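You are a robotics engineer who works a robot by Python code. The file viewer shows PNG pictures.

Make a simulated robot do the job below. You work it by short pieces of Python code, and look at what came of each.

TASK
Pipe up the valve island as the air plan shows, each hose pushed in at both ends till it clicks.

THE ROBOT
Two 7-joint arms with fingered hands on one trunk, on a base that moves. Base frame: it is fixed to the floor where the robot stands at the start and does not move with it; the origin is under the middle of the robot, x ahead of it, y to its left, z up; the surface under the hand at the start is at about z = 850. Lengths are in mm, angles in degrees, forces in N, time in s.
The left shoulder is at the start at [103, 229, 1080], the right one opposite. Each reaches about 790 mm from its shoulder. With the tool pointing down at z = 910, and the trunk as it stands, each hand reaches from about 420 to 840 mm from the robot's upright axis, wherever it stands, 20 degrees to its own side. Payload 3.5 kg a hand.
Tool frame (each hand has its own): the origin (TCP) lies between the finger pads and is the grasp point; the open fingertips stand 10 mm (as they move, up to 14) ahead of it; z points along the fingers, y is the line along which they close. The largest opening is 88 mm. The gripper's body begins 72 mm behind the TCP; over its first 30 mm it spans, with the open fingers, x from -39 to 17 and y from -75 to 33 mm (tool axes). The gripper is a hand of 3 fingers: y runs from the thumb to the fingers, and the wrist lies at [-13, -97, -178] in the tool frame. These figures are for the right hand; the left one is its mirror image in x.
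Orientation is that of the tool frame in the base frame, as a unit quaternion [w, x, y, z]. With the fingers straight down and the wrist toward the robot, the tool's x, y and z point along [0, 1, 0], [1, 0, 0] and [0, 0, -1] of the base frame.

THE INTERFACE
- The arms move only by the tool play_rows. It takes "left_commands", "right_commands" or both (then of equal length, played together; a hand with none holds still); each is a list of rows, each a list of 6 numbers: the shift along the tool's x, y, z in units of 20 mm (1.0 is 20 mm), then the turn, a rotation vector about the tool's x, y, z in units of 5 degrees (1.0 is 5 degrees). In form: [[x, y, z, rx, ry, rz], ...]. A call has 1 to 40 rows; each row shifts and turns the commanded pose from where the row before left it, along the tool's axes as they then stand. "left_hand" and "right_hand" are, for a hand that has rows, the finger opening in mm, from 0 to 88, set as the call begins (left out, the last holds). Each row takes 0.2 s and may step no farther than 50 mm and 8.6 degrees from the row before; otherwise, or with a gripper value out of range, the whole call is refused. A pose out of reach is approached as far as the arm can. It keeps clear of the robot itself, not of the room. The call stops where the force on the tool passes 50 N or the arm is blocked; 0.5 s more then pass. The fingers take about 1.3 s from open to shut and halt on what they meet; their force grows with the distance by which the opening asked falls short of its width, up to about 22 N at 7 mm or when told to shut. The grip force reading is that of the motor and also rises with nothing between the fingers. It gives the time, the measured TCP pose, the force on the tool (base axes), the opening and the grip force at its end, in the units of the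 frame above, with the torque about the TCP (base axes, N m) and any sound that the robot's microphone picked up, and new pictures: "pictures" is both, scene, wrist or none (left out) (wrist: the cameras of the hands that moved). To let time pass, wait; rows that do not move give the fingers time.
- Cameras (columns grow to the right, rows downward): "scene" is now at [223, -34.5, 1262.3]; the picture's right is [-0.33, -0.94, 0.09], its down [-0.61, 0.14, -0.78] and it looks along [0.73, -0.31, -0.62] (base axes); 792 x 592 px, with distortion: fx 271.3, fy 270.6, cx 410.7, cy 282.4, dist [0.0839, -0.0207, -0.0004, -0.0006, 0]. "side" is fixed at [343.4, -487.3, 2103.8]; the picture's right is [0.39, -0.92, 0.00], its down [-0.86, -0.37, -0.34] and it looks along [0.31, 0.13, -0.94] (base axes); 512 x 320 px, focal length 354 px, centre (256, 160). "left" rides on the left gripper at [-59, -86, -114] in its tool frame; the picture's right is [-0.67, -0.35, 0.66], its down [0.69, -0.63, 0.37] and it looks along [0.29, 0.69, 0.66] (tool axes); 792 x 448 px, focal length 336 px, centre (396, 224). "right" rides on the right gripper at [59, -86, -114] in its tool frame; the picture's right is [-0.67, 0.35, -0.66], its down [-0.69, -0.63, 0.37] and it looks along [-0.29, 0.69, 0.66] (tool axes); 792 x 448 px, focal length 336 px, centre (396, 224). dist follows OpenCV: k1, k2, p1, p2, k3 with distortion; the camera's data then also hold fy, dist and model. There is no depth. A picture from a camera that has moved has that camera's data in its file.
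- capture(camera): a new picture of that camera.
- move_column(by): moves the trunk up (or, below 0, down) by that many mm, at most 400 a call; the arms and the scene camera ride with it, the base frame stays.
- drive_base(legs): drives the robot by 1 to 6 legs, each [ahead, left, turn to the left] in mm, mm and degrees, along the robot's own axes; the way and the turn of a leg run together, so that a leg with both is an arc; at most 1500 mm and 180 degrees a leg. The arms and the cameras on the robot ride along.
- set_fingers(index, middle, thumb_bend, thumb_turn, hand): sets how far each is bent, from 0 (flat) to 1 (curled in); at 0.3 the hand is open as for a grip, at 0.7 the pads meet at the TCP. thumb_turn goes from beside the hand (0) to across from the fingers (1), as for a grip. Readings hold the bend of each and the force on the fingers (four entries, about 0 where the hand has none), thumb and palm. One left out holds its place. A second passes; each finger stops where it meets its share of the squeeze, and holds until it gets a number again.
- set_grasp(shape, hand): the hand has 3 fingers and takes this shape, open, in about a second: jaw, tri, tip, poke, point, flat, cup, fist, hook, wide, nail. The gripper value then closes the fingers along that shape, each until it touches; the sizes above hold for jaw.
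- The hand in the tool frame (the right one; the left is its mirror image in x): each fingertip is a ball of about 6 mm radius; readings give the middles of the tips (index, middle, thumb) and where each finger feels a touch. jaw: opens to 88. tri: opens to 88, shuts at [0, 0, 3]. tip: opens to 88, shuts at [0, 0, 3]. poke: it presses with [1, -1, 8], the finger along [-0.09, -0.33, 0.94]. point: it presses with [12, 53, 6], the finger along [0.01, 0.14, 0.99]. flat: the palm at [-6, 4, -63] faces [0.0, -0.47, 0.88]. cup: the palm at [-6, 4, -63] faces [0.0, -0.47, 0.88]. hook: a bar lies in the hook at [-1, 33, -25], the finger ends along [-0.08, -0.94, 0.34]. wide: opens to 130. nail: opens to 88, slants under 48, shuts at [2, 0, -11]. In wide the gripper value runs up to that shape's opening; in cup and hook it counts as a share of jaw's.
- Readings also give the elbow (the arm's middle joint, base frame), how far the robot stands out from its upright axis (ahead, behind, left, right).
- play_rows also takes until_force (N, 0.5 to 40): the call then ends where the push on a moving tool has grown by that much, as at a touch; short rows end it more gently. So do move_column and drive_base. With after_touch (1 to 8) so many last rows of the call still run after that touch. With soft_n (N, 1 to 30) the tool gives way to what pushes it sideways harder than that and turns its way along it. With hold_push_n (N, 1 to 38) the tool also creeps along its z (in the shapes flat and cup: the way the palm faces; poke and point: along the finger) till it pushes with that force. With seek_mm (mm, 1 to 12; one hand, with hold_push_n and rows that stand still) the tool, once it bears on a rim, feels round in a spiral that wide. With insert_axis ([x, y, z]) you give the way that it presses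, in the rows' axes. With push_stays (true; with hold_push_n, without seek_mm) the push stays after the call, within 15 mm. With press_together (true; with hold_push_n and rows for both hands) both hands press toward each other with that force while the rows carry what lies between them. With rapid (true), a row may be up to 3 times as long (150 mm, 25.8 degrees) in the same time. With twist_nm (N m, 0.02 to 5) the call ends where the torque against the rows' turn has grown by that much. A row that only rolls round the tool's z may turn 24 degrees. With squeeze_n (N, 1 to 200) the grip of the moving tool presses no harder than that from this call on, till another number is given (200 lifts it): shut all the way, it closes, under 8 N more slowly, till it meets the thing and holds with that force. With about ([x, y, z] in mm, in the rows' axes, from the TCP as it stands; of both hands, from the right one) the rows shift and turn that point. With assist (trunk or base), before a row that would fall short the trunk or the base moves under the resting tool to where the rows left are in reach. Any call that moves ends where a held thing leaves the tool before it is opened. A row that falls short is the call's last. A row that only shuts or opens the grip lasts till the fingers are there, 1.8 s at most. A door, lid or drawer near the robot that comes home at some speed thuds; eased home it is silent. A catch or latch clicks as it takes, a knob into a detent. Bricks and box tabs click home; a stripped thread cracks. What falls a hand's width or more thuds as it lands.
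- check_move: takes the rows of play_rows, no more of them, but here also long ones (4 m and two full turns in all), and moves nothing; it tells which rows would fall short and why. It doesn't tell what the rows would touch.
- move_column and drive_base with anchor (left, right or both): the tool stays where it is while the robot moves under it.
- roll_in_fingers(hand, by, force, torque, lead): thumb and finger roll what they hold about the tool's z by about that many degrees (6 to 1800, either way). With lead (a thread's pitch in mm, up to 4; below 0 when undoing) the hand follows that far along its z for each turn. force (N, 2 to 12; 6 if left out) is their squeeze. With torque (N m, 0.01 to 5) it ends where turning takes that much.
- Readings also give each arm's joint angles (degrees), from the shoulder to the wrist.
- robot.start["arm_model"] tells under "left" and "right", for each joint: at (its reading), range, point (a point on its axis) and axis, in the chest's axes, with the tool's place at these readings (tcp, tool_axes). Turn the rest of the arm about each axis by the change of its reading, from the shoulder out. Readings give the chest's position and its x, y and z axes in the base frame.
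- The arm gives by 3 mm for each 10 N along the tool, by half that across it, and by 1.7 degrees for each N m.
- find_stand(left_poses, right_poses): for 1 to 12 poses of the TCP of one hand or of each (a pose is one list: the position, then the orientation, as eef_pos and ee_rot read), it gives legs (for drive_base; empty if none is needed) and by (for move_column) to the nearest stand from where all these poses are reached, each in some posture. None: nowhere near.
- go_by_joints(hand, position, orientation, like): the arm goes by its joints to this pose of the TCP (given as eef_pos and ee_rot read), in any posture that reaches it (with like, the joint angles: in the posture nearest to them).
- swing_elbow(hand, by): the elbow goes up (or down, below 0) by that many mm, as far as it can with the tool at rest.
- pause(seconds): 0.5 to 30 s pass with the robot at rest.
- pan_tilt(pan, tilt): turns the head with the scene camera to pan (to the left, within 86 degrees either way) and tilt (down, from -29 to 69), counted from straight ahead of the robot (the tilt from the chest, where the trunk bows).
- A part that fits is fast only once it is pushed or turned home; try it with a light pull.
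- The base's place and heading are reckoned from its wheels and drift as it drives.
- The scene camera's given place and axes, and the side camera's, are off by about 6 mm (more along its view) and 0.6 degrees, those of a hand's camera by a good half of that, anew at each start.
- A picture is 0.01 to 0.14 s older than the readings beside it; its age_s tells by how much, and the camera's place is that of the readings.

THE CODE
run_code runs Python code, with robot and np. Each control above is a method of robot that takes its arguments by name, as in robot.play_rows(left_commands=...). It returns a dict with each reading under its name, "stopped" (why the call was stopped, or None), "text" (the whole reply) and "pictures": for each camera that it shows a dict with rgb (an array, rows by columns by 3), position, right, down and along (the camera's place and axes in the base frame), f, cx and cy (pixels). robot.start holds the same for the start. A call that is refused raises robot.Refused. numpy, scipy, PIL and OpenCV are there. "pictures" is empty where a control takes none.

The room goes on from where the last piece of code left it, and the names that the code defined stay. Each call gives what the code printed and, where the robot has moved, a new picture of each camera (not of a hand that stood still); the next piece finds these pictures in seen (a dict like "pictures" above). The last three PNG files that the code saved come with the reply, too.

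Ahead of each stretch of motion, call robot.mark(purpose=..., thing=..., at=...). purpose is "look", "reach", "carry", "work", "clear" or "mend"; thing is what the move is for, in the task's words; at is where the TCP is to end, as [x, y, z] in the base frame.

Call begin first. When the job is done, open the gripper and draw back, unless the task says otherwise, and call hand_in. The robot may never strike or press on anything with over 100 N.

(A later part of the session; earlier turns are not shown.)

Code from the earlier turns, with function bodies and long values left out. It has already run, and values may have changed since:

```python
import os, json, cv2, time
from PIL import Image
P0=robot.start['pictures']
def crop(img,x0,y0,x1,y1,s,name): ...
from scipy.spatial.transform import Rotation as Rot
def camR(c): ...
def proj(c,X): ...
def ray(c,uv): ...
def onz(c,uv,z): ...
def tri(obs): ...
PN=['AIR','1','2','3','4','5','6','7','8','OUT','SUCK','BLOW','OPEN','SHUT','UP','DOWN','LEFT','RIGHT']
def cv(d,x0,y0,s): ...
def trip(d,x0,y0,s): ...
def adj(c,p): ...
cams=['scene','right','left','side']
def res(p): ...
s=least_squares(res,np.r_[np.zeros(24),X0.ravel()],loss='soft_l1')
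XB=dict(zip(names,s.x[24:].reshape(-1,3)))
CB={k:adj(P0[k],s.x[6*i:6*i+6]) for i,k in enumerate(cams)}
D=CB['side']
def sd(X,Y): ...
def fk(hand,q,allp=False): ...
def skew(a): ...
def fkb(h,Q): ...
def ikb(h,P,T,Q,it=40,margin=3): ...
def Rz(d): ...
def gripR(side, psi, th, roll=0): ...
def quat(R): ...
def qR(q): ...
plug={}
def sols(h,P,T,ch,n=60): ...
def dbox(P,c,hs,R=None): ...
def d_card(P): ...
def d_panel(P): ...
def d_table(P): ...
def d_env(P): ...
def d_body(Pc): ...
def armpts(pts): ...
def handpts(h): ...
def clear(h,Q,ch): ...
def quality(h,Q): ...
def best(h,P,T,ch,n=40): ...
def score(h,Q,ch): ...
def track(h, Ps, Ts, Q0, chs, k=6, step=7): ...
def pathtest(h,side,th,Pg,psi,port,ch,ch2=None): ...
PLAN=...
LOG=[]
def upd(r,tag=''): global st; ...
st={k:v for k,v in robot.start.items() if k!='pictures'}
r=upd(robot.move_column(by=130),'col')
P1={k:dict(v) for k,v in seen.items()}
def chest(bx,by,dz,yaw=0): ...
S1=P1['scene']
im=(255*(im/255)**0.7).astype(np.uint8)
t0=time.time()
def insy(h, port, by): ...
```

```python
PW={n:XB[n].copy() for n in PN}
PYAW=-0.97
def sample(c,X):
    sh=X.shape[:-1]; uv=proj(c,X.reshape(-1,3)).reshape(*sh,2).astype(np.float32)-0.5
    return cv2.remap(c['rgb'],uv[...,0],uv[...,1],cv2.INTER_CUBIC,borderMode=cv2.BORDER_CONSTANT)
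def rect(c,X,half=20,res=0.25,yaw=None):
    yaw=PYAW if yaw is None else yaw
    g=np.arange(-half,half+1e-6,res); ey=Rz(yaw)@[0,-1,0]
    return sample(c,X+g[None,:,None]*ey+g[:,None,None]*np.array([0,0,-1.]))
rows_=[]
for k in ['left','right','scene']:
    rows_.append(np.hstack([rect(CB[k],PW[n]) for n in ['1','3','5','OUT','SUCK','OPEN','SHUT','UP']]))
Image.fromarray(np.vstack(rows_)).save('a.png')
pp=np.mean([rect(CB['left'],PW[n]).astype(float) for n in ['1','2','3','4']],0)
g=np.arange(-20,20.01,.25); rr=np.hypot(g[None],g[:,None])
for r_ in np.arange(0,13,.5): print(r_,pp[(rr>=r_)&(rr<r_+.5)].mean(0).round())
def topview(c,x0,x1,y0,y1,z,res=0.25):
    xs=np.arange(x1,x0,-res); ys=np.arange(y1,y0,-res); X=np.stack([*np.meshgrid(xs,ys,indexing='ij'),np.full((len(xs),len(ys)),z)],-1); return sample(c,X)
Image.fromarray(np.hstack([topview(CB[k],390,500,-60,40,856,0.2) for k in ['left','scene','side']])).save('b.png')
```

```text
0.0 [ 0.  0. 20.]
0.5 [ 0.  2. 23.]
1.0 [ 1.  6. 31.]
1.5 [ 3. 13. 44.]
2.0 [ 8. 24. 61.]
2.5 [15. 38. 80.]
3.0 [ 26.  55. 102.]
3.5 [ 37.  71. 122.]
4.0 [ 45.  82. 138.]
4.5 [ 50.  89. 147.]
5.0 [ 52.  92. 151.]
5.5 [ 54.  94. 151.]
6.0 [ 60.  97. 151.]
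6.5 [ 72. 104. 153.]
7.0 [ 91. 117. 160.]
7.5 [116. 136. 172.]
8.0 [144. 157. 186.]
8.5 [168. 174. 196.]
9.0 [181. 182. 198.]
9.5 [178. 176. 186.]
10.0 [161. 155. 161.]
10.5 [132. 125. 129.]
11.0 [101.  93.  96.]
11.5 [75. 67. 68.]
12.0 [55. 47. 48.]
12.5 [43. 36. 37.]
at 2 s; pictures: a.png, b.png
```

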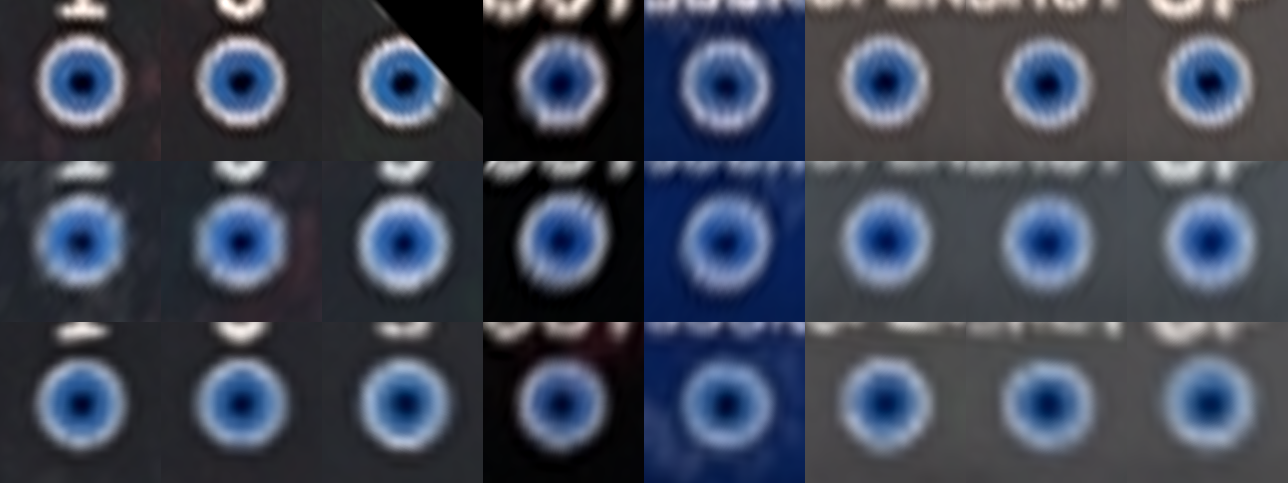

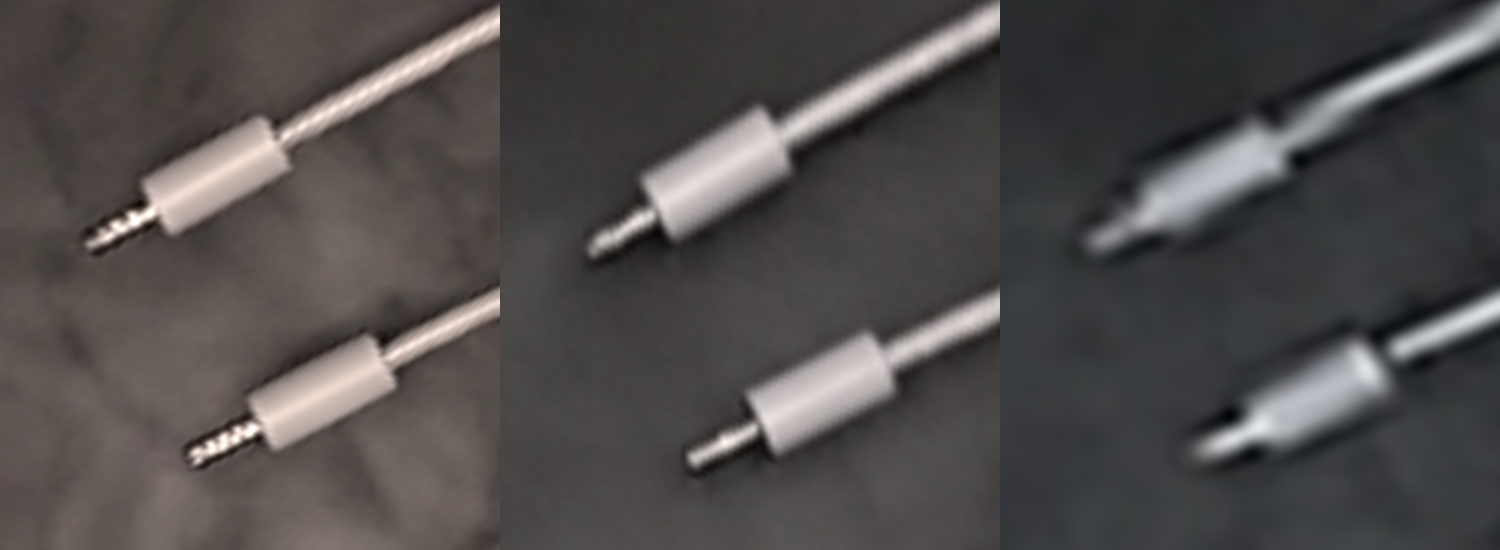

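```python
robot.mark(purpose='look',thing='hoses and table',at=st['right_eef_pos'])
r=upd(robot.pan_tilt(pan=-8,tilt=56),'head')
c=r['pictures']['scene']; print({k:v for k,v in c.items() if k!='rgb'})
P2s=c
def gam(a,g=0.6): return (255*(a.astype(float)/255)**g).astype(np.uint8)
crop(gam(c['rgb']),0,250,792,592,2,'a.png')
```

```text
{'position': array([ 112. ,  -12. , 1378.8]), 'right': array([-0.14, -0.99,  0.01]), 'down': array([-0.87,  0.12, -0.48]), 'along': array([ 0.47, -0.08, -0.88]), 'f': 271.3, 'cx': 410.7, 'cy': 282.4, 'fy': 270.6, 'dist': array([ 0.08, -0.02, -0.  , -0.  ,  0.  ]), 'model': 'radial', 'age_s': 0.024}
at 4 s; pictures: scene, side, a.png
```

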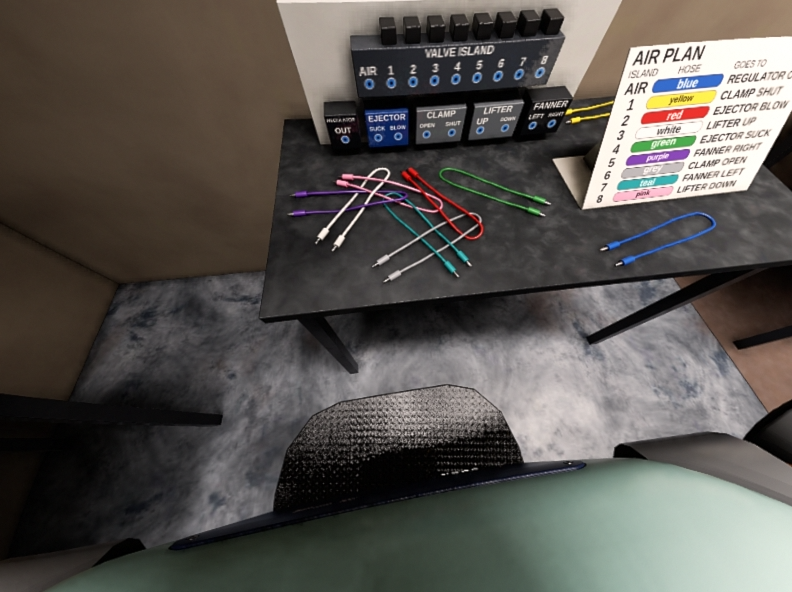

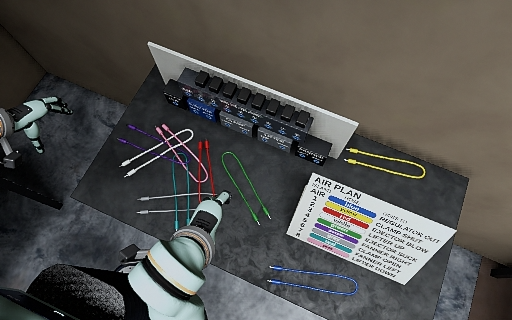

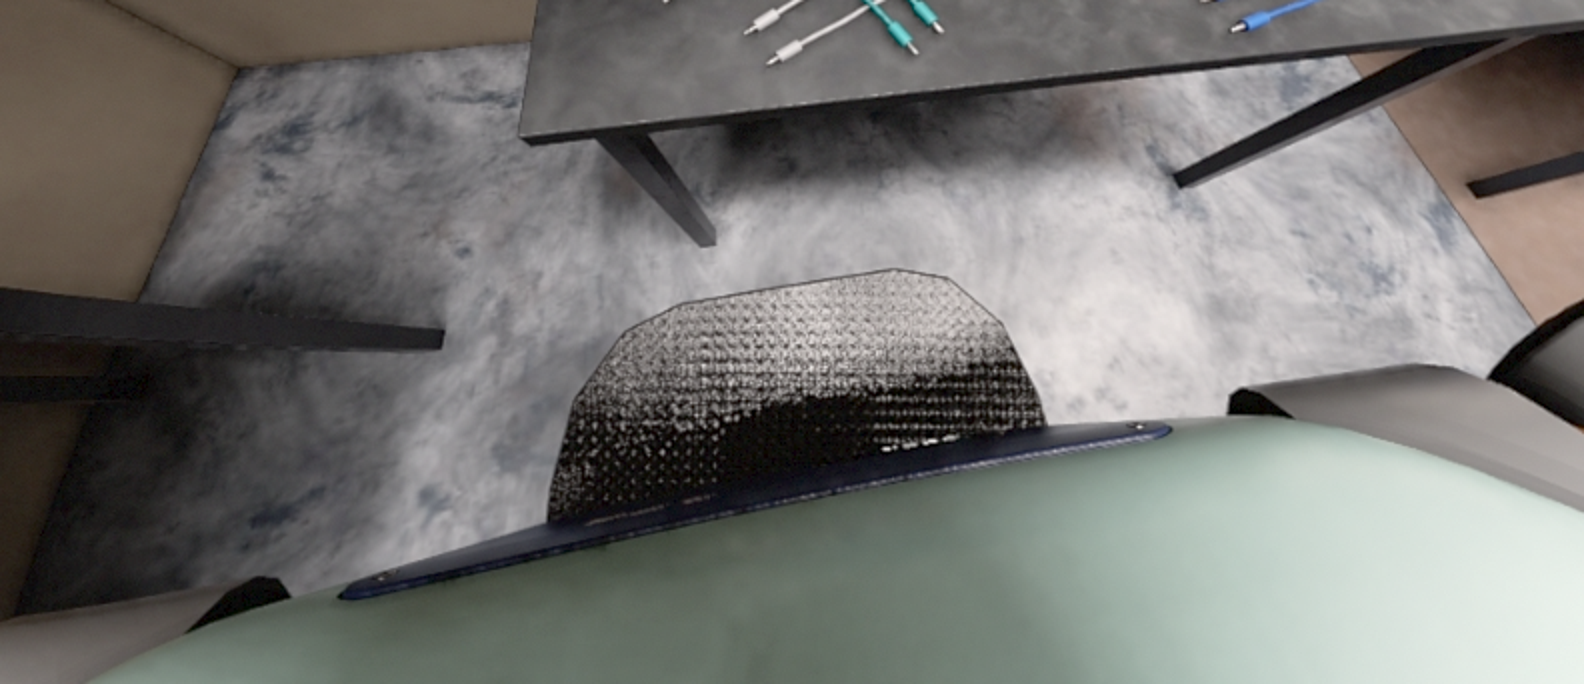

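```python
c=P2s
crop(gam(seen['side']['rgb'],0.5),0,220,220,320,7,'a.png')
for z in [200,500,800,900,1000,1100]:
    print(z,[onz(c,p,z).round() for p in [(447,385),(341,401),(287,450),(515,440)]], proj(D,[onz(c,p,z) for p in [(447,385),(341,401)]]).round().tolist())
print('leg foot',onz(c,(351,373),0),onz(c,(358,372),0),'left post',onz(c,(222,420),0))
print([onz(P0['side'],p,z).round() for z in [200] for p in [(136,259.4),(122,265),(158,276)]])
```

```text
200 [array([ 256., -196.,  200.]), array([258., 229., 200.]), array([128., 418., 200.]), array([  41., -404.,  200.])] [[197.0, 281.0], [124.0, 247.0]]
500 [array([ 220., -149.,  500.]), array([221., 168., 500.]), array([124., 309., 500.]), array([  59., -304.,  500.])] [[172.0, 284.0], [108.0, 253.0]]
800 [array([ 183., -102.,  800.]), array([184., 106., 800.]), array([120., 199., 800.]), array([  77., -204.,  800.])] [[135.0, 288.0], [83.0, 263.0]]
900 [array([171., -87., 900.]), array([171.,  86., 900.]), array([119., 163., 900.]), array([  83., -171.,  900.])] [[119.0, 289.0], [72.0, 267.0]]
1000 [array([ 158.,  -71., 1000.]), array([ 159.,   66., 1000.]), array([ 117.,  126., 1000.]), array([  89., -138., 1000.])] [[99.0, 291.0], [59.0, 272.0]]
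1100 [array([ 146.,  -55., 1100.]), array([ 146.,   45., 1100.]), array([ 116.,   90., 1100.]), array([  95., -105., 1100.])] [[76.0, 294.0], [44.0, 278.0]]
leg foot [398.75 222.41   0.  ] [398.46 189.03   0.  ] left post [288.57 772.78   0.  ]
[array([230., 141., 200.]), array([177., 194., 200.]), array([203.,  -3., 200.])]
at 4 s; pictures: a.png
```

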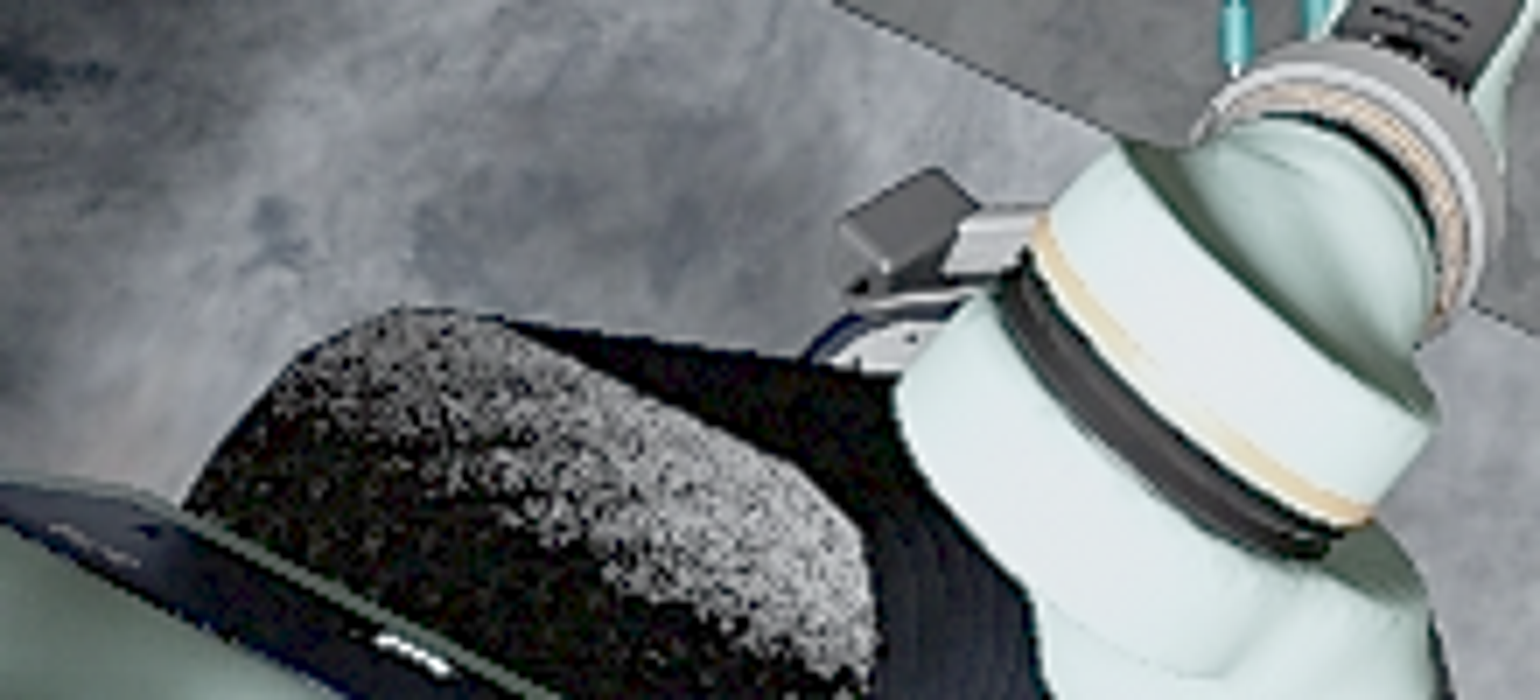

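```python
ped=np.array([onz(P2s,p,915)[:2] for p in [(447,385),(475,389),(503,413),(515,440),(522,462),(341,401),(312,416),(287,450),(277,490),(275,510)]])-[-2.8,0.9]; print(ped.round())
def ext(yaw): return (ped@Rz(yaw)[0,:2]).max()
print([(y,round(ext(y))) for y in [-60,-45,-30,0,15,30,45,60,75,90]])
def edge(y): return 365+(y-246)*(365-340)/(246+1040)
def bxmax(by,yaw): return edge(by)-ext(yaw)-25
def d_body(Pc): # chest frame
    return np.minimum.reduce([dbox(Pc,[10,0,-100],[55,105,150])-45,dbox(Pc,[70,0,205],[60,50,40])-30,dbox(Pc,[35,0,-480],[95,125,165])-40])
def insy2(port,by,yaw,h='right'):
    s=1 if h=='right' else -1
    off=-51*np.sin(np.radians(yaw))+s*229*np.cos(np.radians(yaw))-s*97
    c=XB[port][1]+off
    return float(np.clip(by,c-(170 if s>0 else 230),c+(230 if s>0 else 170)))
t0=time.time()
for k in ['redA','greenA','tealB','greyA','pinkA','whiteB','purpleB','blueA']:
    port=PLAN[k[:-1]][1]; print(k,plug[k][0],round(plug[k][1]),port)
    for yaw in [30,50]:
        out=[]
        for by in range(-650,201,125):
            d=plug[k][0][1]-by
            if d>430 or d<-460: continue
            b2=insy2(port,by,yaw)
            v=pathtest('right',1,20,plug[k][0],plug[k][1],port,chest(bxmax(by,yaw),by,130,yaw),chest(bxmax(b2,yaw),b2,130,yaw))
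            if v[0]>0: out.append((by,int(b2),int(v[0]),int(v[1]),'+' if v[2][5]>0 else '-'))
        print('   ',yaw,out)
print(time.time()-t0)
```

```text
[[ 172.  -85.]
 [ 160. -128.]
 [ 122. -161.]
 [  87. -167.]
 [  61. -168.]
 [ 172.   82.]
 [ 158.  124.]
 [ 121.  156.]
 [  79.  164.]
 [  59.  164.]]
[(-60, 196), (-45, 200), (-30, 199), (0, 172), (15, 188), (30, 203), (45, 204), (60, 201), (75, 187), (90, 168)]
redA [726.78 -93.27 855.61] 29 BLOW
    30 [(-275, -179, 43, 29, '-'), (-150, -150, 50, 29, '-'), (-25, -25, 44, 29, '-'), (100, 100, 48, 29, '+')]
    50 [(-400, -243, 45, 29, '-'), (-275, -243, 42, 29, '-'), (-150, -150, 33, 29, '-'), (-25, -25, 27, 29, '+'), (100, 100, 36, 29, '-')]
greenA [ 557.97 -390.46  856.07] -130 SUCK
    30 [(-525, -124, 33, 230, '+'), (-400, -124, 31, 230, '+'), (-275, -124, 19, 230, '+'), (-150, -124, 5, 230, '+'), (-25, -25, 3, -129, '-')]
    50 [(-650, -189, 11, 230, '+'), (-525, -189, 3, -129, '-'), (-400, -189, 19, 230, '+'), (-275, -189, 3, 230, '+')]
tealB [ 448.63 -183.61  858.26] -152 LEFT
    30 []
    50 []
greyA [464.9   -3.48 857.46] 120 OPEN
    30 [(-275, -257, 29, 119, '+'), (-150, -150, 38, 119, '+'), (-25, -25, 28, 119, '+'), (100, 100, 21, 119, '+')]
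    50 [(-400, -322, 7, 119, '-'), (-275, -275, 33, 119, '-'), (-150, -150, 22, 119, '-'), (-25, -25, 15, 119, '-'), (100, 77, 11, 119, '-')]
pinkA [722.85  79.48 852.54] 57 DOWN
    30 [(-25, -78, 6, 57, '+'), (100, -78, 20, 57, '+')]
    50 [(-150, -150, 3, 57, '+'), (-25, -142, 16, 57, '-'), (100, -142, 8, 57, '-')]
whiteB [531.5   92.09 855.25] 146 UP
    30 [(-25, -25, 41, 145, '+'), (100, -7, 40, 145, '+')]
    50 [(-150, -150, 30, 145, '+'), (-25, -72, 31, 145, '+'), (100, -72, 27, 145, '+')]
purpleB [629.23 184.85 854.49] 91 RIGHT
    30 []
    50 []
blueA [ 431.65 -529.53  852.25] 105 OUT
    30 [(-650, -37, 28, 105, '-'), (-525, -37, 24, 105, '-'), (-400, -37, 16, 105, '-'), (-275, -37, 19, 105, '-'), (-150, -37, 22, 105, '+')]
    50 [(-650, -102, 18, 105, '-'), (-525, -102, 10, 105, '-'), (-400, -102, 8, 105, '-'), (-275, -102, 11, 105, '-'), (-150, -102, 11, 105, '+')]
45.062559604644775
at 4 s; pictures: none, as the robot has not moved
```

```python
def legto(x,y,yaw):
    x0,y0,h0=st['robot x, y, heading']; th=yaw-h0; d=Rz(-h0-th/2)@np.array([x-x0,y-y0,0.]); t=np.radians(th)/2
    k=t/np.sin(t) if abs(t)>1e-6 else 1
    return [float(d[0]*k),float(d[1]*k),float(th)]
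robot.mark(purpose='reach',thing='grey hose',at=[465,-3,860])
leg=legto(129,-50,30); print(leg)
r=upd(robot.drive_base(legs=[leg]),'drive'); print(r['text'])
```

```text
[115.44941883639657, -84.23693389976172, 30.0]
t: 5.5
left_eef_pos: [523.4, 201.2, 1417.2]
left_ee_rot: [0.001, 0.503, 0.864, 0.002]
left_ft_force: [0.1, 0.3, 0.0]
left_moment: [-0.02, 0.0, 0.04]
left_gripper_width: 87.7
left_grip_force: 0.0
left_shape: jaw
left_bend: [0.3, 0.3, 0.3, 0.97]
left_finger forces: [0.1, 0.0, 0.1, 0.0, 0.1, 0.0]
left_fingertips: [[-5.0, 49.1, 1.5], [8.8, 50.0, 3.1], [-1.1, -49.8, 0.5]]
left_joint angles: [145.1, 43.0, -85.7, 67.3, 143.4, -114.9, 93.8]
left_elbow: [207.1, 291.7, 1464.7]
right_eef_pos: [670.8, -170.4, 1463.3]
right_ee_rot: [0.0, 0.504, 0.864, 0.0]
right_ft_force: [-0.6, -0.1, 0.9]
right_moment: [0.0, 0.01, 0.01]
right_gripper_width: 87.4
right_grip_force: 0.1
right_shape: jaw
right_bend: [0.3, 0.3, 0.3, 0.97]
right_finger forces: [0.0, 0.0, 0.0, 0.1, 0.0, 0.0]
right_fingertips: [[5.7, 48.7, 1.7], [-8.5, 49.5, 2.9], [0.1, -50.2, 0.8]]
right_joint angles: [145.5, 83.2, -83.8, 69.7, 152.2, -135.2, 69.9]
right_elbow: [484.1, -363.0, 1411.6]
trunk travel left (down, up): [-270.0, 185.0]
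robot x, y, heading: [136.8, -46.5, 29.4]
stands out: [527.0, 253.0, 328.0, 510.0]
chest position: [131.7, -52.4, 1193.2]
chest axes: [[0.8669, 0.49, -0.0917], [-0.4921, 0.8705, 0.0004], [0.0801, 0.0448, 0.9958]]
head pan, tilt: [-8.0, 56.0]
at 6 s; pictures: scene, right, left, side
```

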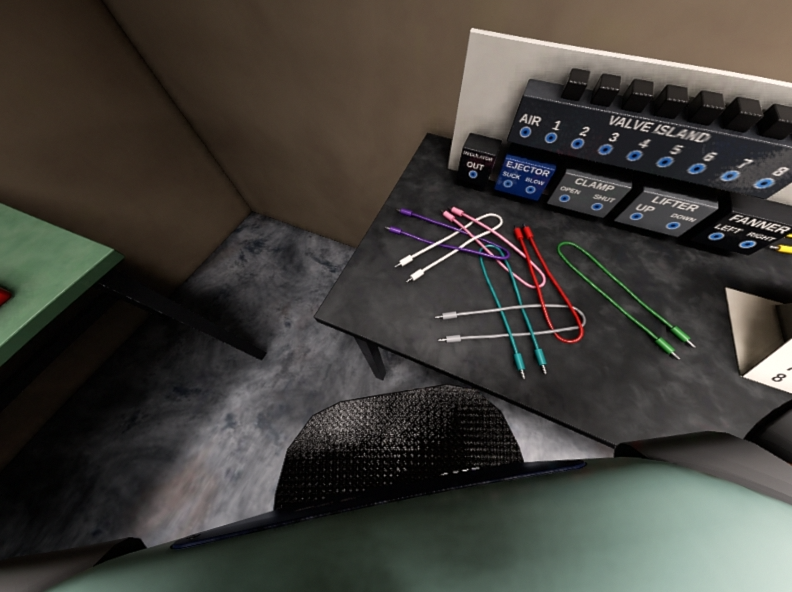

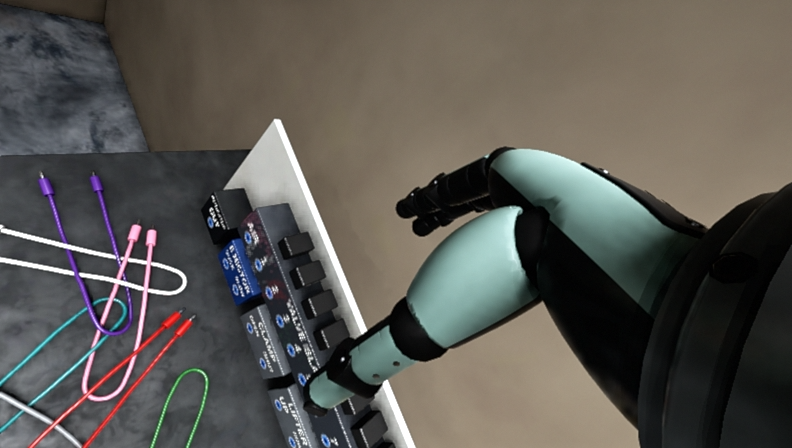

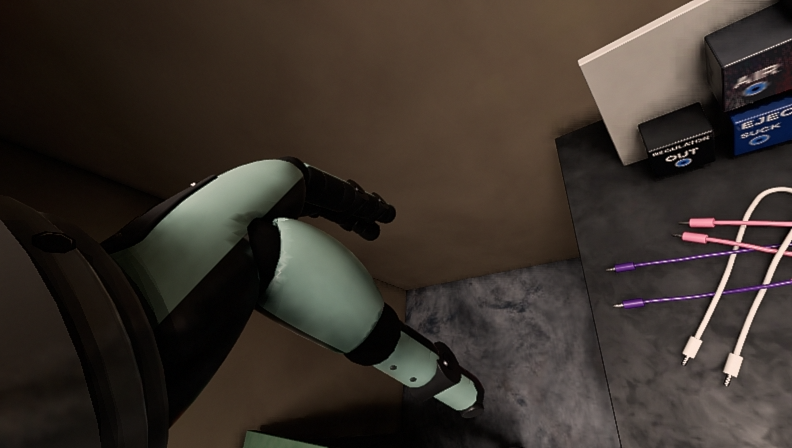

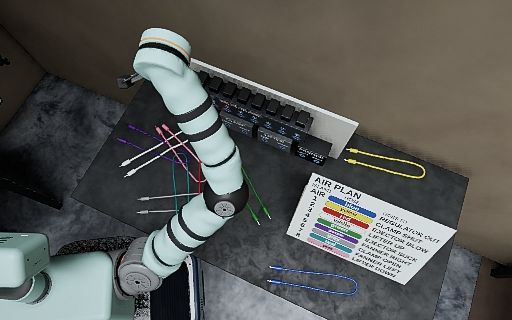

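```python
import scipy.sparse as sps
PICS=[]; STAND=[dict(c=np.zeros(3),p=np.zeros(3))]
MNT={k:s.x[6*i:6*i+6].copy() for i,k in enumerate(cams)}
def newstand():
    x,y,h=st['robot x, y, heading']; c=np.array([x,y,0.]); o=STAND[-1]; d=b2w(c,o)-c
    STAND.append(dict(c=c,p=np.array([d[0],d[1],o['p'][2]])))
def b2w(X,S=None,p=None):
    S=S or STAND[-1]; p=S['p'] if p is None else p
    return (np.array(X,float)-S['c'])@Rz(p[2]).T+S['c']+[p[0],p[1],0]
def w2b(X,S=None):
    S=S or STAND[-1]; p=S['p']; return (np.array(X,float)-S['c']-[p[0],p[1],0])@Rz(p[2])+S['c']
def Rb2w(): return Rz(STAND[-1]['p'][2])
def wcam(pic,mnt=None,sp=None,e=None):
    k=pic['k']; c=adj(pic['c'],(MNT[k] if mnt is None else mnt)+(pic['e'] if e is None else e))
    if k!='side':
        S=STAND[pic['s']]; p=S['p'] if sp is None else sp; R=Rz(p[2]); c['position']=b2w(c['position'],S,p)
        for a in ['right','down','along']: c[a]=R@c[a]
    return c
def orth(c):
    c=dict(c); U,_,Vt=np.linalg.svd(camR(c)); c['right'],c['down'],c['along']=U@Vt; return c
def portT(res,blur):
    g=np.arange(-12,12+1e-6,res); rr=np.hypot(g[None],g[:,None])
    T=np.select([rr<3,rr<8,rr<10.5],[5,95,210],45).astype(np.float32); return cv2.GaussianBlur(T,(0,0),max(blur/res,.5)),(rr<11.8).astype(np.float32)
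PLUGGED=set()
def findports(c,search=6,thr=0.8,skip=None):
    out={}; res=0.5
    for n in PN:
        if n in (PLUGGED if skip is None else skip): continue
        X=PW[n]; q=camR(c)@(X-c['position'])
        if q[2]<60: continue
        uv=proj(c,X)[0]; H,W=c['rgb'].shape[:2]; mpp=q[2]/c['f']; mg=11/mpp
        if not(mg<uv[0]<W-mg and mg<uv[1]<H-mg) or np.hypot(q[0],q[1])/q[2]>2.2: continue
        v=(X-c['position'])/np.linalg.norm(X-c['position'])
        if v[0]<0.3: continue
        A=rect(c,X,12+search,res)[...,1].astype(np.float32); T,M=portT(res,0.55*mpp/np.sqrt(v[0]))
        C=np.nan_to_num(cv2.matchTemplate(A,T,cv2.TM_CCOEFF_NORMED,mask=M),nan=0,posinf=0,neginf=0)
        i,j=np.unravel_index(C.argmax(),C.shape)
        if C[i,j]<thr or min(i,j)==0 or max(i,j)==len(C)-1: continue
        di=.5*(C[i-1,j]-C[i+1,j])/(C[i-1,j]-2*C[i,j]+C[i+1,j]); dj=.5*(C[i,j-1]-C[i,j+1])/(C[i,j-1]-2*C[i,j]+C[i,j+1])
        Y=X+((j+dj)*res-search)*(Rz(PYAW)@[0,-1,0])+((i+di)*res-search)*np.array([0,0,-1.])
        out[n]=(proj(c,Y)[0],C[i,j],Y-X)
    return out
def addpic(k,c,search=8,sid=None,thr=0.8,say=True,skip=None):
    pic=dict(k=k,c=orth(c),s=len(STAND)-1 if sid is None else sid,e=np.zeros(6),st=dict(st))
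    f=findports(wcam(pic),search,thr,skip); pic['obs']={n:v[0] for n,v in f.items()}
    if f:
        d=np.array([v[2] for v in f.values()]); med=np.median(d,0)
        if say: print(k,len(f),'ports; offset',med.round(1),'spread',np.abs(d-med).max(0).round(1),'ncc',round(min(v[1] for v in f.values()),2))
    elif say: print(k,'no ports')
    PICS.append(pic); return pic
for k in cams: addpic(k,P0[k],sid=0)
for k in ['scene','left','right']: addpic(k,P1[k],sid=0,search=12)
addpic('scene',P2s,sid=0,search=12)
newstand()
P3=dict(seen)
for k in ['scene','left','right']: addpic(k,P3[k],search=20)
```

```text
scene 18 ports; offset [-0.  -0.4 -0.4] spread [0.  0.8 0.4] ncc 0.89
right 17 ports; offset [-0.  -0.3 -0.2] spread [0.  0.4 0.6] ncc 0.88
left 12 ports; offset [-0.  -0.2 -0.3] spread [0.  0.5 0.9] ncc 0.91
side no ports
scene 18 ports; offset [-0.  -0.3 -1.2] spread [0.  0.8 1. ] ncc 0.87
left 16 ports; offset [ 0.   2.2 -4.6] spread [0.  1.6 1.6] ncc 0.88
right 18 ports; offset [-0.  -1.2  4.3] spread [0. 1. 1.] ncc 0.86
scene 18 ports; offset [-0.  -0.5  0. ] spread [0.  1.2 0.5] ncc 0.92
scene 18 ports; offset [-0.1 -5.3 -0.9] spread [0.  2.  0.7] ncc 0.88
left 3 ports; offset [-0.  -2.6 -3.3] spread [0.  1.3 1.3] ncc 0.83
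right 12 ports; offset [-0.1 -4.8 -2.1] spread [0.  2.6 3.3] ncc 0.81
at 6 s; pictures: none, as the robot has not moved
```

```python
PM=np.r_[828.5,PYAW,1024.,898.6,[PW[n][1] for n in PN]]
def portsof(pm):
    y=pm[4:]; return np.stack([pm[0]-np.tan(np.radians(pm[1]))*(y+225),y,np.r_[[pm[2]]*9,[pm[3]]*9]],1)
ESIG={'scene':np.array([.8,.8,.8,.12,.12,.12]),'left':np.array([.9,.9,.9,.15,.15,.15]),'right':np.array([.9,.9,.9,.15,.15,.15])}
MSIG={'scene':np.array([4,4,8,.4,.4,.4]),'left':np.array([2,2,4,.25,.25,.25]),'right':np.array([2,2,4,.25,.25,.25])}
def BA(pics=None,free_model=True,say=True):
    global PM,PYAW
    pics=[p for p in (pics or PICS) if p['k']!='side' and p['obs']]
    ks=['scene','left','right']; ns=len(STAND); o1=22; o2=o1+18; o3=o2+3*ns
    x0=np.r_[PM,np.concatenate([MNT[k] for k in ks]),np.concatenate([S['p'] for S in STAND]),np.concatenate([p['e'] for p in pics])]
    idx=[[PN.index(n) for n in p['obs']] for p in pics]; uv=[np.array(list(p['obs'].values())) for p in pics]; PM0=PM.copy(); M0=x0[o1:o2].copy()
    def one(x,i,X):
        p=pics[i]; m=o1+6*ks.index(p['k']); e=x[o3+6*i:o3+6*i+6]
        c=wcam(p,x[m:m+6],x[o2+3*p['s']:o2+3*p['s']+3],e); dist=np.linalg.norm(X[idx[i]]-c['position'],axis=1)
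        sg=np.hypot(0.15,0.12*c['f']/dist)[:,None]
        return np.r_[((proj(c,X[idx[i]])-uv[i])/sg).ravel(),e/ESIG[p['k']]]
    def pri(x):
        r=[np.concatenate([x[o1+6*j:o1+6*j+6]/MSIG[k] for j,k in enumerate(ks)]),x[o2:o2+3]/1e-3,x[o2+3:o3]/np.tile([60,60,5],ns-1),(np.diff(x[4:13])-np.diff(x[4:13]).mean())/.05]
        if not free_model: r+= [(x[:22]-PM0)/1e-3,(x[o1:o2]-M0)/1e-3]
        return np.concatenate(r)
    x=x0.copy()
    for it in range(5):
        X=portsof(x[:22]); N=len(x); H=np.zeros((N,N)); g=np.zeros(N); r0=pri(x)
        J=np.stack([(pri(x+1e-4*np.eye(N)[j])-r0)/1e-4 for j in range(o3)],1); H[:o3,:o3]+=J.T@J; g[:o3]+=J.T@r0
        Xd=[portsof(x[:22]+1e-4*np.eye(22)[j]) for j in range(22)]; allr=[]
        for i,p in enumerate(pics):
            m=o1+6*ks.index(p['k']); cols=list(range(22))+list(range(m,m+6))+list(range(o2+3*p['s'],o2+3*p['s']+3))+list(range(o3+6*i,o3+6*i+6))
            r=one(x,i,X); J=np.zeros((len(r),len(cols)))
            for a,j in enumerate(cols):
                if j<22:
                    if j>=4 and j-4 not in idx[i]: continue
                    J[:,a]=(one(x,i,Xd[j])-r)/1e-4
                else: y=x.copy(); y[j]+=1e-4; J[:,a]=(one(y,i,X)-r)/1e-4
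            w=1/np.sqrt(1+(r/2.5)**2) ; w[-6:]=1; H[np.ix_(cols,cols)]+=J.T@(J*w[:,None]); g[cols]+=J.T@(r*w); allr.append(r[:-6])
        dx=np.linalg.solve(H+1e-9*np.eye(N),-g); x+=dx
        if np.abs(dx).max()<0.02: break
    PM=x[:22].copy(); PYAW=PM[1]
    for n,Xn in zip(PN,portsof(PM)): PW[n]=Xn
    for j,k in enumerate(ks): MNT[k]=x[o1+6*j:o1+6*j+6].copy()
    used={p['s'] for p in pics}
    for j,S in enumerate(STAND):
        if j in used: S['p']=x[o2+3*j:o2+3*j+3].copy()
    for i,p in enumerate(pics): p['e']=x[o3+6*i:o3+6*i+6].copy()
    sd_=np.sqrt(np.diag(np.linalg.inv(H+1e-9*np.eye(N))))
    if say:
        print('rms',np.sqrt(np.mean(np.concatenate(allr)**2)).round(2),'panel',PM[:4],'+-',sd_[:4],'pitch',np.diff(PM[4:13]).mean().round(2),'stand',STAND[-1]['p'],'+-',sd_[o3-3:o3])
        if free_model: print({k:MNT[k].round(2).tolist() for k in ks})
BA(); print(PM[4:]); 
for p in PICS: print(p['k'],p['e'])
c=wcam(PICS[-3]); print('pedestal corner',onz(c,(503,413),915),onz(c,(475,389),915),'edge',onz(c,(520,404),850),onz(c,(560,421),850))
def curchest():
    cp=b2w(st['chest position']); U,_,Vt=np.linalg.svd(np.array(st['chest axes']).T); return cp,Rb2w()@U@Vt
print(pathtest('right',1,20,plug['greyA'][0],120,'OPEN',curchest()))
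```

```text
rms 0.25 panel [ 826.62   -1.05 1028.01  903.03] +- [3.16 0.15 3.09 3.68] pitch -49.96 stand [0.42 0.94 0.13] +- [1.48 1.46 0.11]
{'scene': [-3.9, -7.11, 9.36, 0.02, -0.33, -0.29], 'left': [-0.86, 0.37, -1.32, 0.04, 0.15, 0.04], 'right': [0.92, 1.96, 0.58, -0.07, 0.04, 0.05]}
[ -24.72  -74.69 -124.65 -174.62 -224.58 -274.54 -324.5  -374.47 -424.41   54.96  -32.87  -86.84 -164.71 -234.6  -314.44 -384.37 -462.25 -516.15]
scene [-0.22  0.02 -0.07  0.   -0.   -0.01]
right [ 0.95  0.32 -0.83 -0.07 -0.07 -0.05]
left [-0.19  0.61  0.31  0.1   0.05  0.05]
side [0. 0. 0. 0. 0. 0.]
scene [ 0.09 -0.13 -0.35  0.    0.01 -0.02]
left [-0.2  -0.72 -0.06 -0.07  0.01  0.04]
right [-0.56  0.17  0.44  0.06  0.06  0.01]
scene [ 0.02 -0.16  0.33 -0.   -0.01  0.01]
scene [-0.04 -0.01  0.18  0.   -0.02 -0.01]
left [ 0.22  0.18 -0.32 -0.02 -0.   -0.08]
right [-0.2  -0.1   0.42 -0.02  0.03  0.06]
pedestal corner [ 321.76 -124.4   915.  ] [338.54 -77.41 915.  ] edge [ 358.05 -166.74  850.  ] [ 357.57 -232.44  850.  ]
(np.float64(31.53246584497029), 120, array([  43.,   43.,  -50.,  105., -124.,  121.,   14.]), array([ 47.,  81., -60.,  81., -71.,  40.,  95.]))
at 6 s; pictures: none, as the robot has not moved
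```

```python
from scipy.spatial.transform import Slerp
from scipy.interpolate import CubicSpline, PchipInterpolator
def tcpW(h): return b2w(st[h+'_eef_pos']),Rb2w()@qR(st[h+'_ee_rot'])
CMD={}
def relrows(P,R,poses):
    rows=[]
    for P2,R2 in poses:
        rows.append([float(v) for v in np.r_[R.T@(P2-P)/20,np.degrees(Rot.from_matrix(R.T@R2).as_rotvec())/5]]); P,R=P2,R2
    return rows
def dense(way,vmax=45,wmax=8.0,ease=True,blend=True):
    # way: list of (P,R), first = start; smooth path sampled in rows
    Ps=np.array([w[0] for w in way]); Rs=Rot.from_matrix(np.array([w[1] for w in way]))
    L=np.maximum(np.linalg.norm(np.diff(Ps,axis=0),axis=1)/vmax,np.degrees((Rs[:-1].inv()*Rs[1:]).magnitude())/wmax); L=np.maximum(L,1e-3); u=np.r_[0,np.cumsum(L)]
    fp=PchipInterpolator(u,Ps) if (blend and len(way)>2) else (lambda t:np.stack([np.interp(t,u,Ps[:,i]) for i in range(3)],-1))
    fr=Slerp(u,Rs); t=np.linspace(0,u[-1],600); p=fp(t); r=fr(t)
    ds=np.maximum(np.linalg.norm(np.diff(p,axis=0),axis=1)/vmax,np.degrees((r[:-1].inv()*r[1:]).magnitude())/wmax); sacc=np.r_[0,np.cumsum(ds+1e-9)]; tot=sacc[-1]
    n=max(1,int(np.ceil(tot)))
    while True:
        w=np.ones(n)
        if ease and n>=3: w[0]=.55; w[-1]=.4
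        if ease and n>=5: w[-2]=.75
        if w.sum()>=tot: break
        n+=1
    tt=np.interp(np.cumsum(w)/w.sum()*tot,sacc,t); tt[-1]=u[-1]; tt=np.clip(tt,0,u[-1])
    return list(zip(fp(tt),fr(tt).as_matrix()))
def start(h): return CMD.get(h) or tcpW(h)
def check(h,way,**k):
    P,R=start(h); rows=relrows(P,R,dense([(P,R)]+way,**k)); return robot.check_move(**{h+'_commands':rows[:40]})['text'],len(rows)
def brief(h,r=None):
    P,R=tcpW(h); s_='%s t=%.1f P=%s F=%s M=%s w=%.1f g=%.1f q=%s el=%s'%(h,st['t'],P.round(1),np.array(st[h+'_ft_force']),np.array(st[h+'_moment']),st[h+'_gripper_width'],st[h+'_grip_force'],np.round(st[h+'_joint angles']).astype(int),b2w(st[h+'_elbow']).round())
    if h in CMD: s_+=' err=%s %.1fdeg'%((P-CMD[h][0]).round(1),np.degrees(Rot.from_matrix(R.T@CMD[h][1]).magnitude()))
    print(s_)
    if r is not None:
        if r.get('stopped'): print('  STOPPED:',r['stopped'])
        known=set(robot.start.keys())
        for k_,v in r.items():
            if k_ not in known: print('  ',k_,':',v)
def move(h,way,hand=None,pics=None,vmax=45,wmax=8.0,ease=True,blend=True,still=0,**kw):
    P,R=start(h); poses=dense([(P,R)]+way,vmax,wmax,ease,blend); rows=relrows(P,R,poses)+[[0]*6]*still
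    for i in range(0,len(rows),40):
        a={h+'_commands':rows[i:i+40]}
        if hand is not None and i==0: a[h+'_hand']=hand
        if pics and i+40>=len(rows): a['pictures']=pics
        r=upd(robot.play_rows(**a,**kw),'move')
        if r['stopped']: break
    CMD[h]=poses[-1]
    if r['stopped'] or np.linalg.norm(tcpW(h)[0]-CMD[h][0])>6: brief(h,r); CMD.pop(h,None)
    else: brief(h,r)
    return r
def grippose(h,side,F,psi,th,back=18,up=4.0):
    # F: middle of the sleeve's front face
    return F+Rz(psi)@[-back,0,up],gripR(side,psi,th)
gA=np.array([458.1,8.6,857.]); Pg,Rg=grippose('right',1,gA,119.5,20)
Pp=Pg+[0,0,70]
print(check('right',[(Pp+[20,0,130],gripR(1,60,15)),(Pp,Rg)]))
P,R=tcpW('right'); print(np.degrees(Rot.from_matrix(Rg@R.T).as_rotvec()))
Q,pts=sols('right',Pp,Rg,curchest(),150); sc=score('right',Q,curchest()); o=np.argsort(-sc)
for i in o[:25]: print(Q[i].round(),sc[i].round(),pts[i,3].round())
```

```text
('every row is in reach\nright fingertips at the last pose, as now bent (base frame): [[428.0, -35.0, 929.0], [420.0, -24.0, 933.0], [512.0, 17.0, 931.0]]', 24)
[ 15.41 -27.17 177.15]
[  47.   46.  -43.  112. -120.  128.   19.] 32.0 [ 555. -284. 1051.]
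[  49.   48.  -47.  112. -115.  123.   21.] 32.0 [ 561. -286. 1064.]
[  55.   52.  -54.  113. -106.  114.   24.] 31.0 [ 573. -289. 1093.]
[  59.   55.  -60.  113. -100.  108.   25.] 31.0 [ 580. -289. 1114.]
[ 60.  55. -62. 113. -98. 106.  25.] 31.0 [ 582. -289. 1121.]
[ 102.   56. -115.  113.  -56.   69.   16.] 31.0 [ 592. -230. 1277.]
[ 63.  56. -66. 113. -96. 103.  26.] 31.0 [ 585. -288. 1132.]
[ 67.  58. -71. 113. -91.  98.  26.] 31.0 [ 589. -285. 1148.]
[  96.   58. -108.  113.  -63.   73.   20.] 31.0 [ 596. -244. 1256.]
[ 70.  58. -74. 113. -89.  96.  26.] 31.0 [ 592. -283. 1159.]
[ 72.  59. -77. 113. -87.  93.  26.] 31.0 [ 593. -281. 1168.]
[  92.   59. -103.  113.  -67.   76.   22.] 31.0 [ 597. -252. 1242.]
[ 86.  60. -95. 113. -73.  81.  24.] 31.0 [ 598. -262. 1222.]
[ 84.  60. -92. 113. -75.  83.  24.] 31.0 [ 597. -266. 1212.]
[ 81.  60. -89. 113. -78.  85.  25.] 31.0 [ 597. -270. 1204.]
[  44.   44.  -40.  112. -125.  134.   16.] 30.0 [ 547. -280. 1037.]
[ 106.   54. -120.  113.  -51.   66.   14.] 27.0 [ 589. -218. 1291.]
[ 106.   54. -121.  113.  -50.   66.   13.] 26.0 [ 588. -217. 1293.]
[  43.   41.  -37.  112. -131.  139.   13.] 25.0 [ 540. -276. 1025.]
[ 108.   53. -124.  113.  -47.   64.   11.] 23.0 [ 585. -209. 1301.]
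[ 109.   53. -125.  113.  -46.   64.   11.] 22.0 [ 585. -207. 1303.]
[  41.   39.  -35.  112. -136.  145.    9.] 19.0 [ 534. -273. 1015.]
[  41.   39.  -34.  112. -138.  146.    8.] 18.0 [ 532. -272. 1013.]
[  64.   57.  -67.  113.  149. -101.  -91.] 15.0 [ 587. -287. 1137.]
[  54.   52.  -54.  113.  149. -114.  -81.] 15.0 [ 572. -289. 1091.]
at 6 s; pictures: scene, side
```

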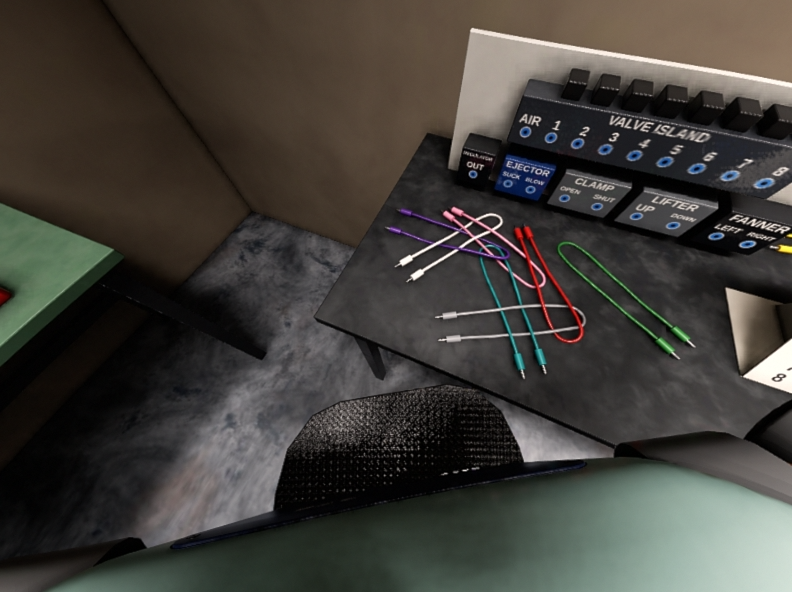

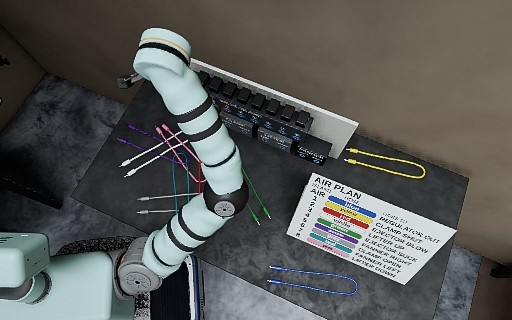

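```python
def check(h,way,frm=None):
    P,R=frm or start(h); k=1
    while True:
        rows=relrows(P,R,dense([(P,R)]+way,45*k,8*k,False))
        if len(rows)<=40: break
        k*=1.15
    return robot.check_move(**{h+'_commands':rows})['text'].split('\n'+h+' fingertips')[0],len(rows)
def inspose(n,side,th,gap,roll=0,tipu=34,up=4.0):
    R=Rz(PYAW); return PW[n]+R@[-gap-tipu,0,up],gripR(side,PYAW,th,roll)
way0=[(np.array([620,-90,1200.]),gripR(1,20,10)),(Pp+[10,-10,70],gripR(1,100,20)),(Pp,Rg)]
print(check('right',way0+[(Pg,Rg),(Pg+[0,0,60],Rg),(np.array([620,-120,960.]),gripR(1,55,20)),inspose('OPEN',1,20,30),inspose('OPEN',1,20,-16)]))
```

```text
('every row is in reach', 37)
at 6 s; pictures: scene, side
```

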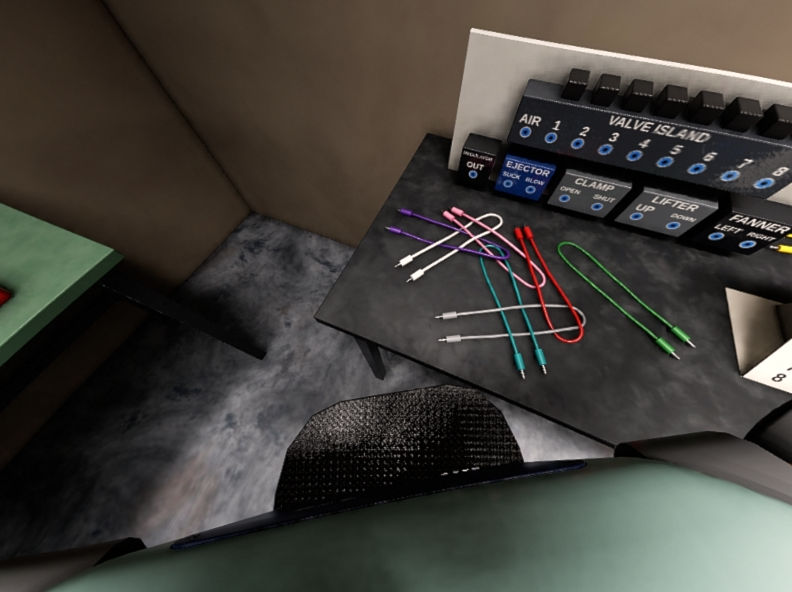

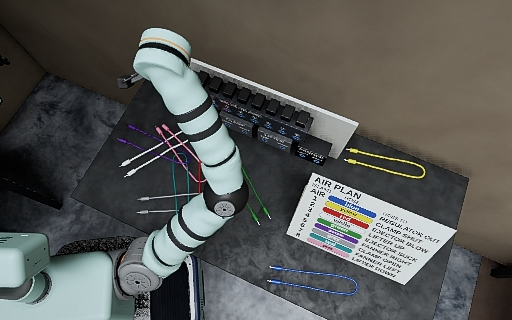

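```python
def mark(p,thing,P): robot.mark(purpose=p,thing=thing,at=[float(v) for v in w2b(P)])
mark('reach','grey hose',Pg)
r=move('right',way0,hand=24)
print(st['right_fingertips'],st['right_bend'])
```

```text
right t=11.3 P=[468.7  -5.7 931.6] F=[ 0.5 -0.6  0. ] M=[-0.01  0.01  0.  ] w=23.4 g=0.1 q=[  77   60  -83  114  150  -89 -101] el=[ 599. -275. 1191.] err=[1.8 1.4 0.6] 0.2deg
   right joints allow a turn about the tool's z of : [130.0, -120.0]
[[5.2, 18.3, 3.9], [-9.1, 18.3, 3.1], [-0.4, -18.7, 2.9]] [0.59, 0.59, 0.59, 1.0]
at 11 s; pictures: scene, right, left, side
```

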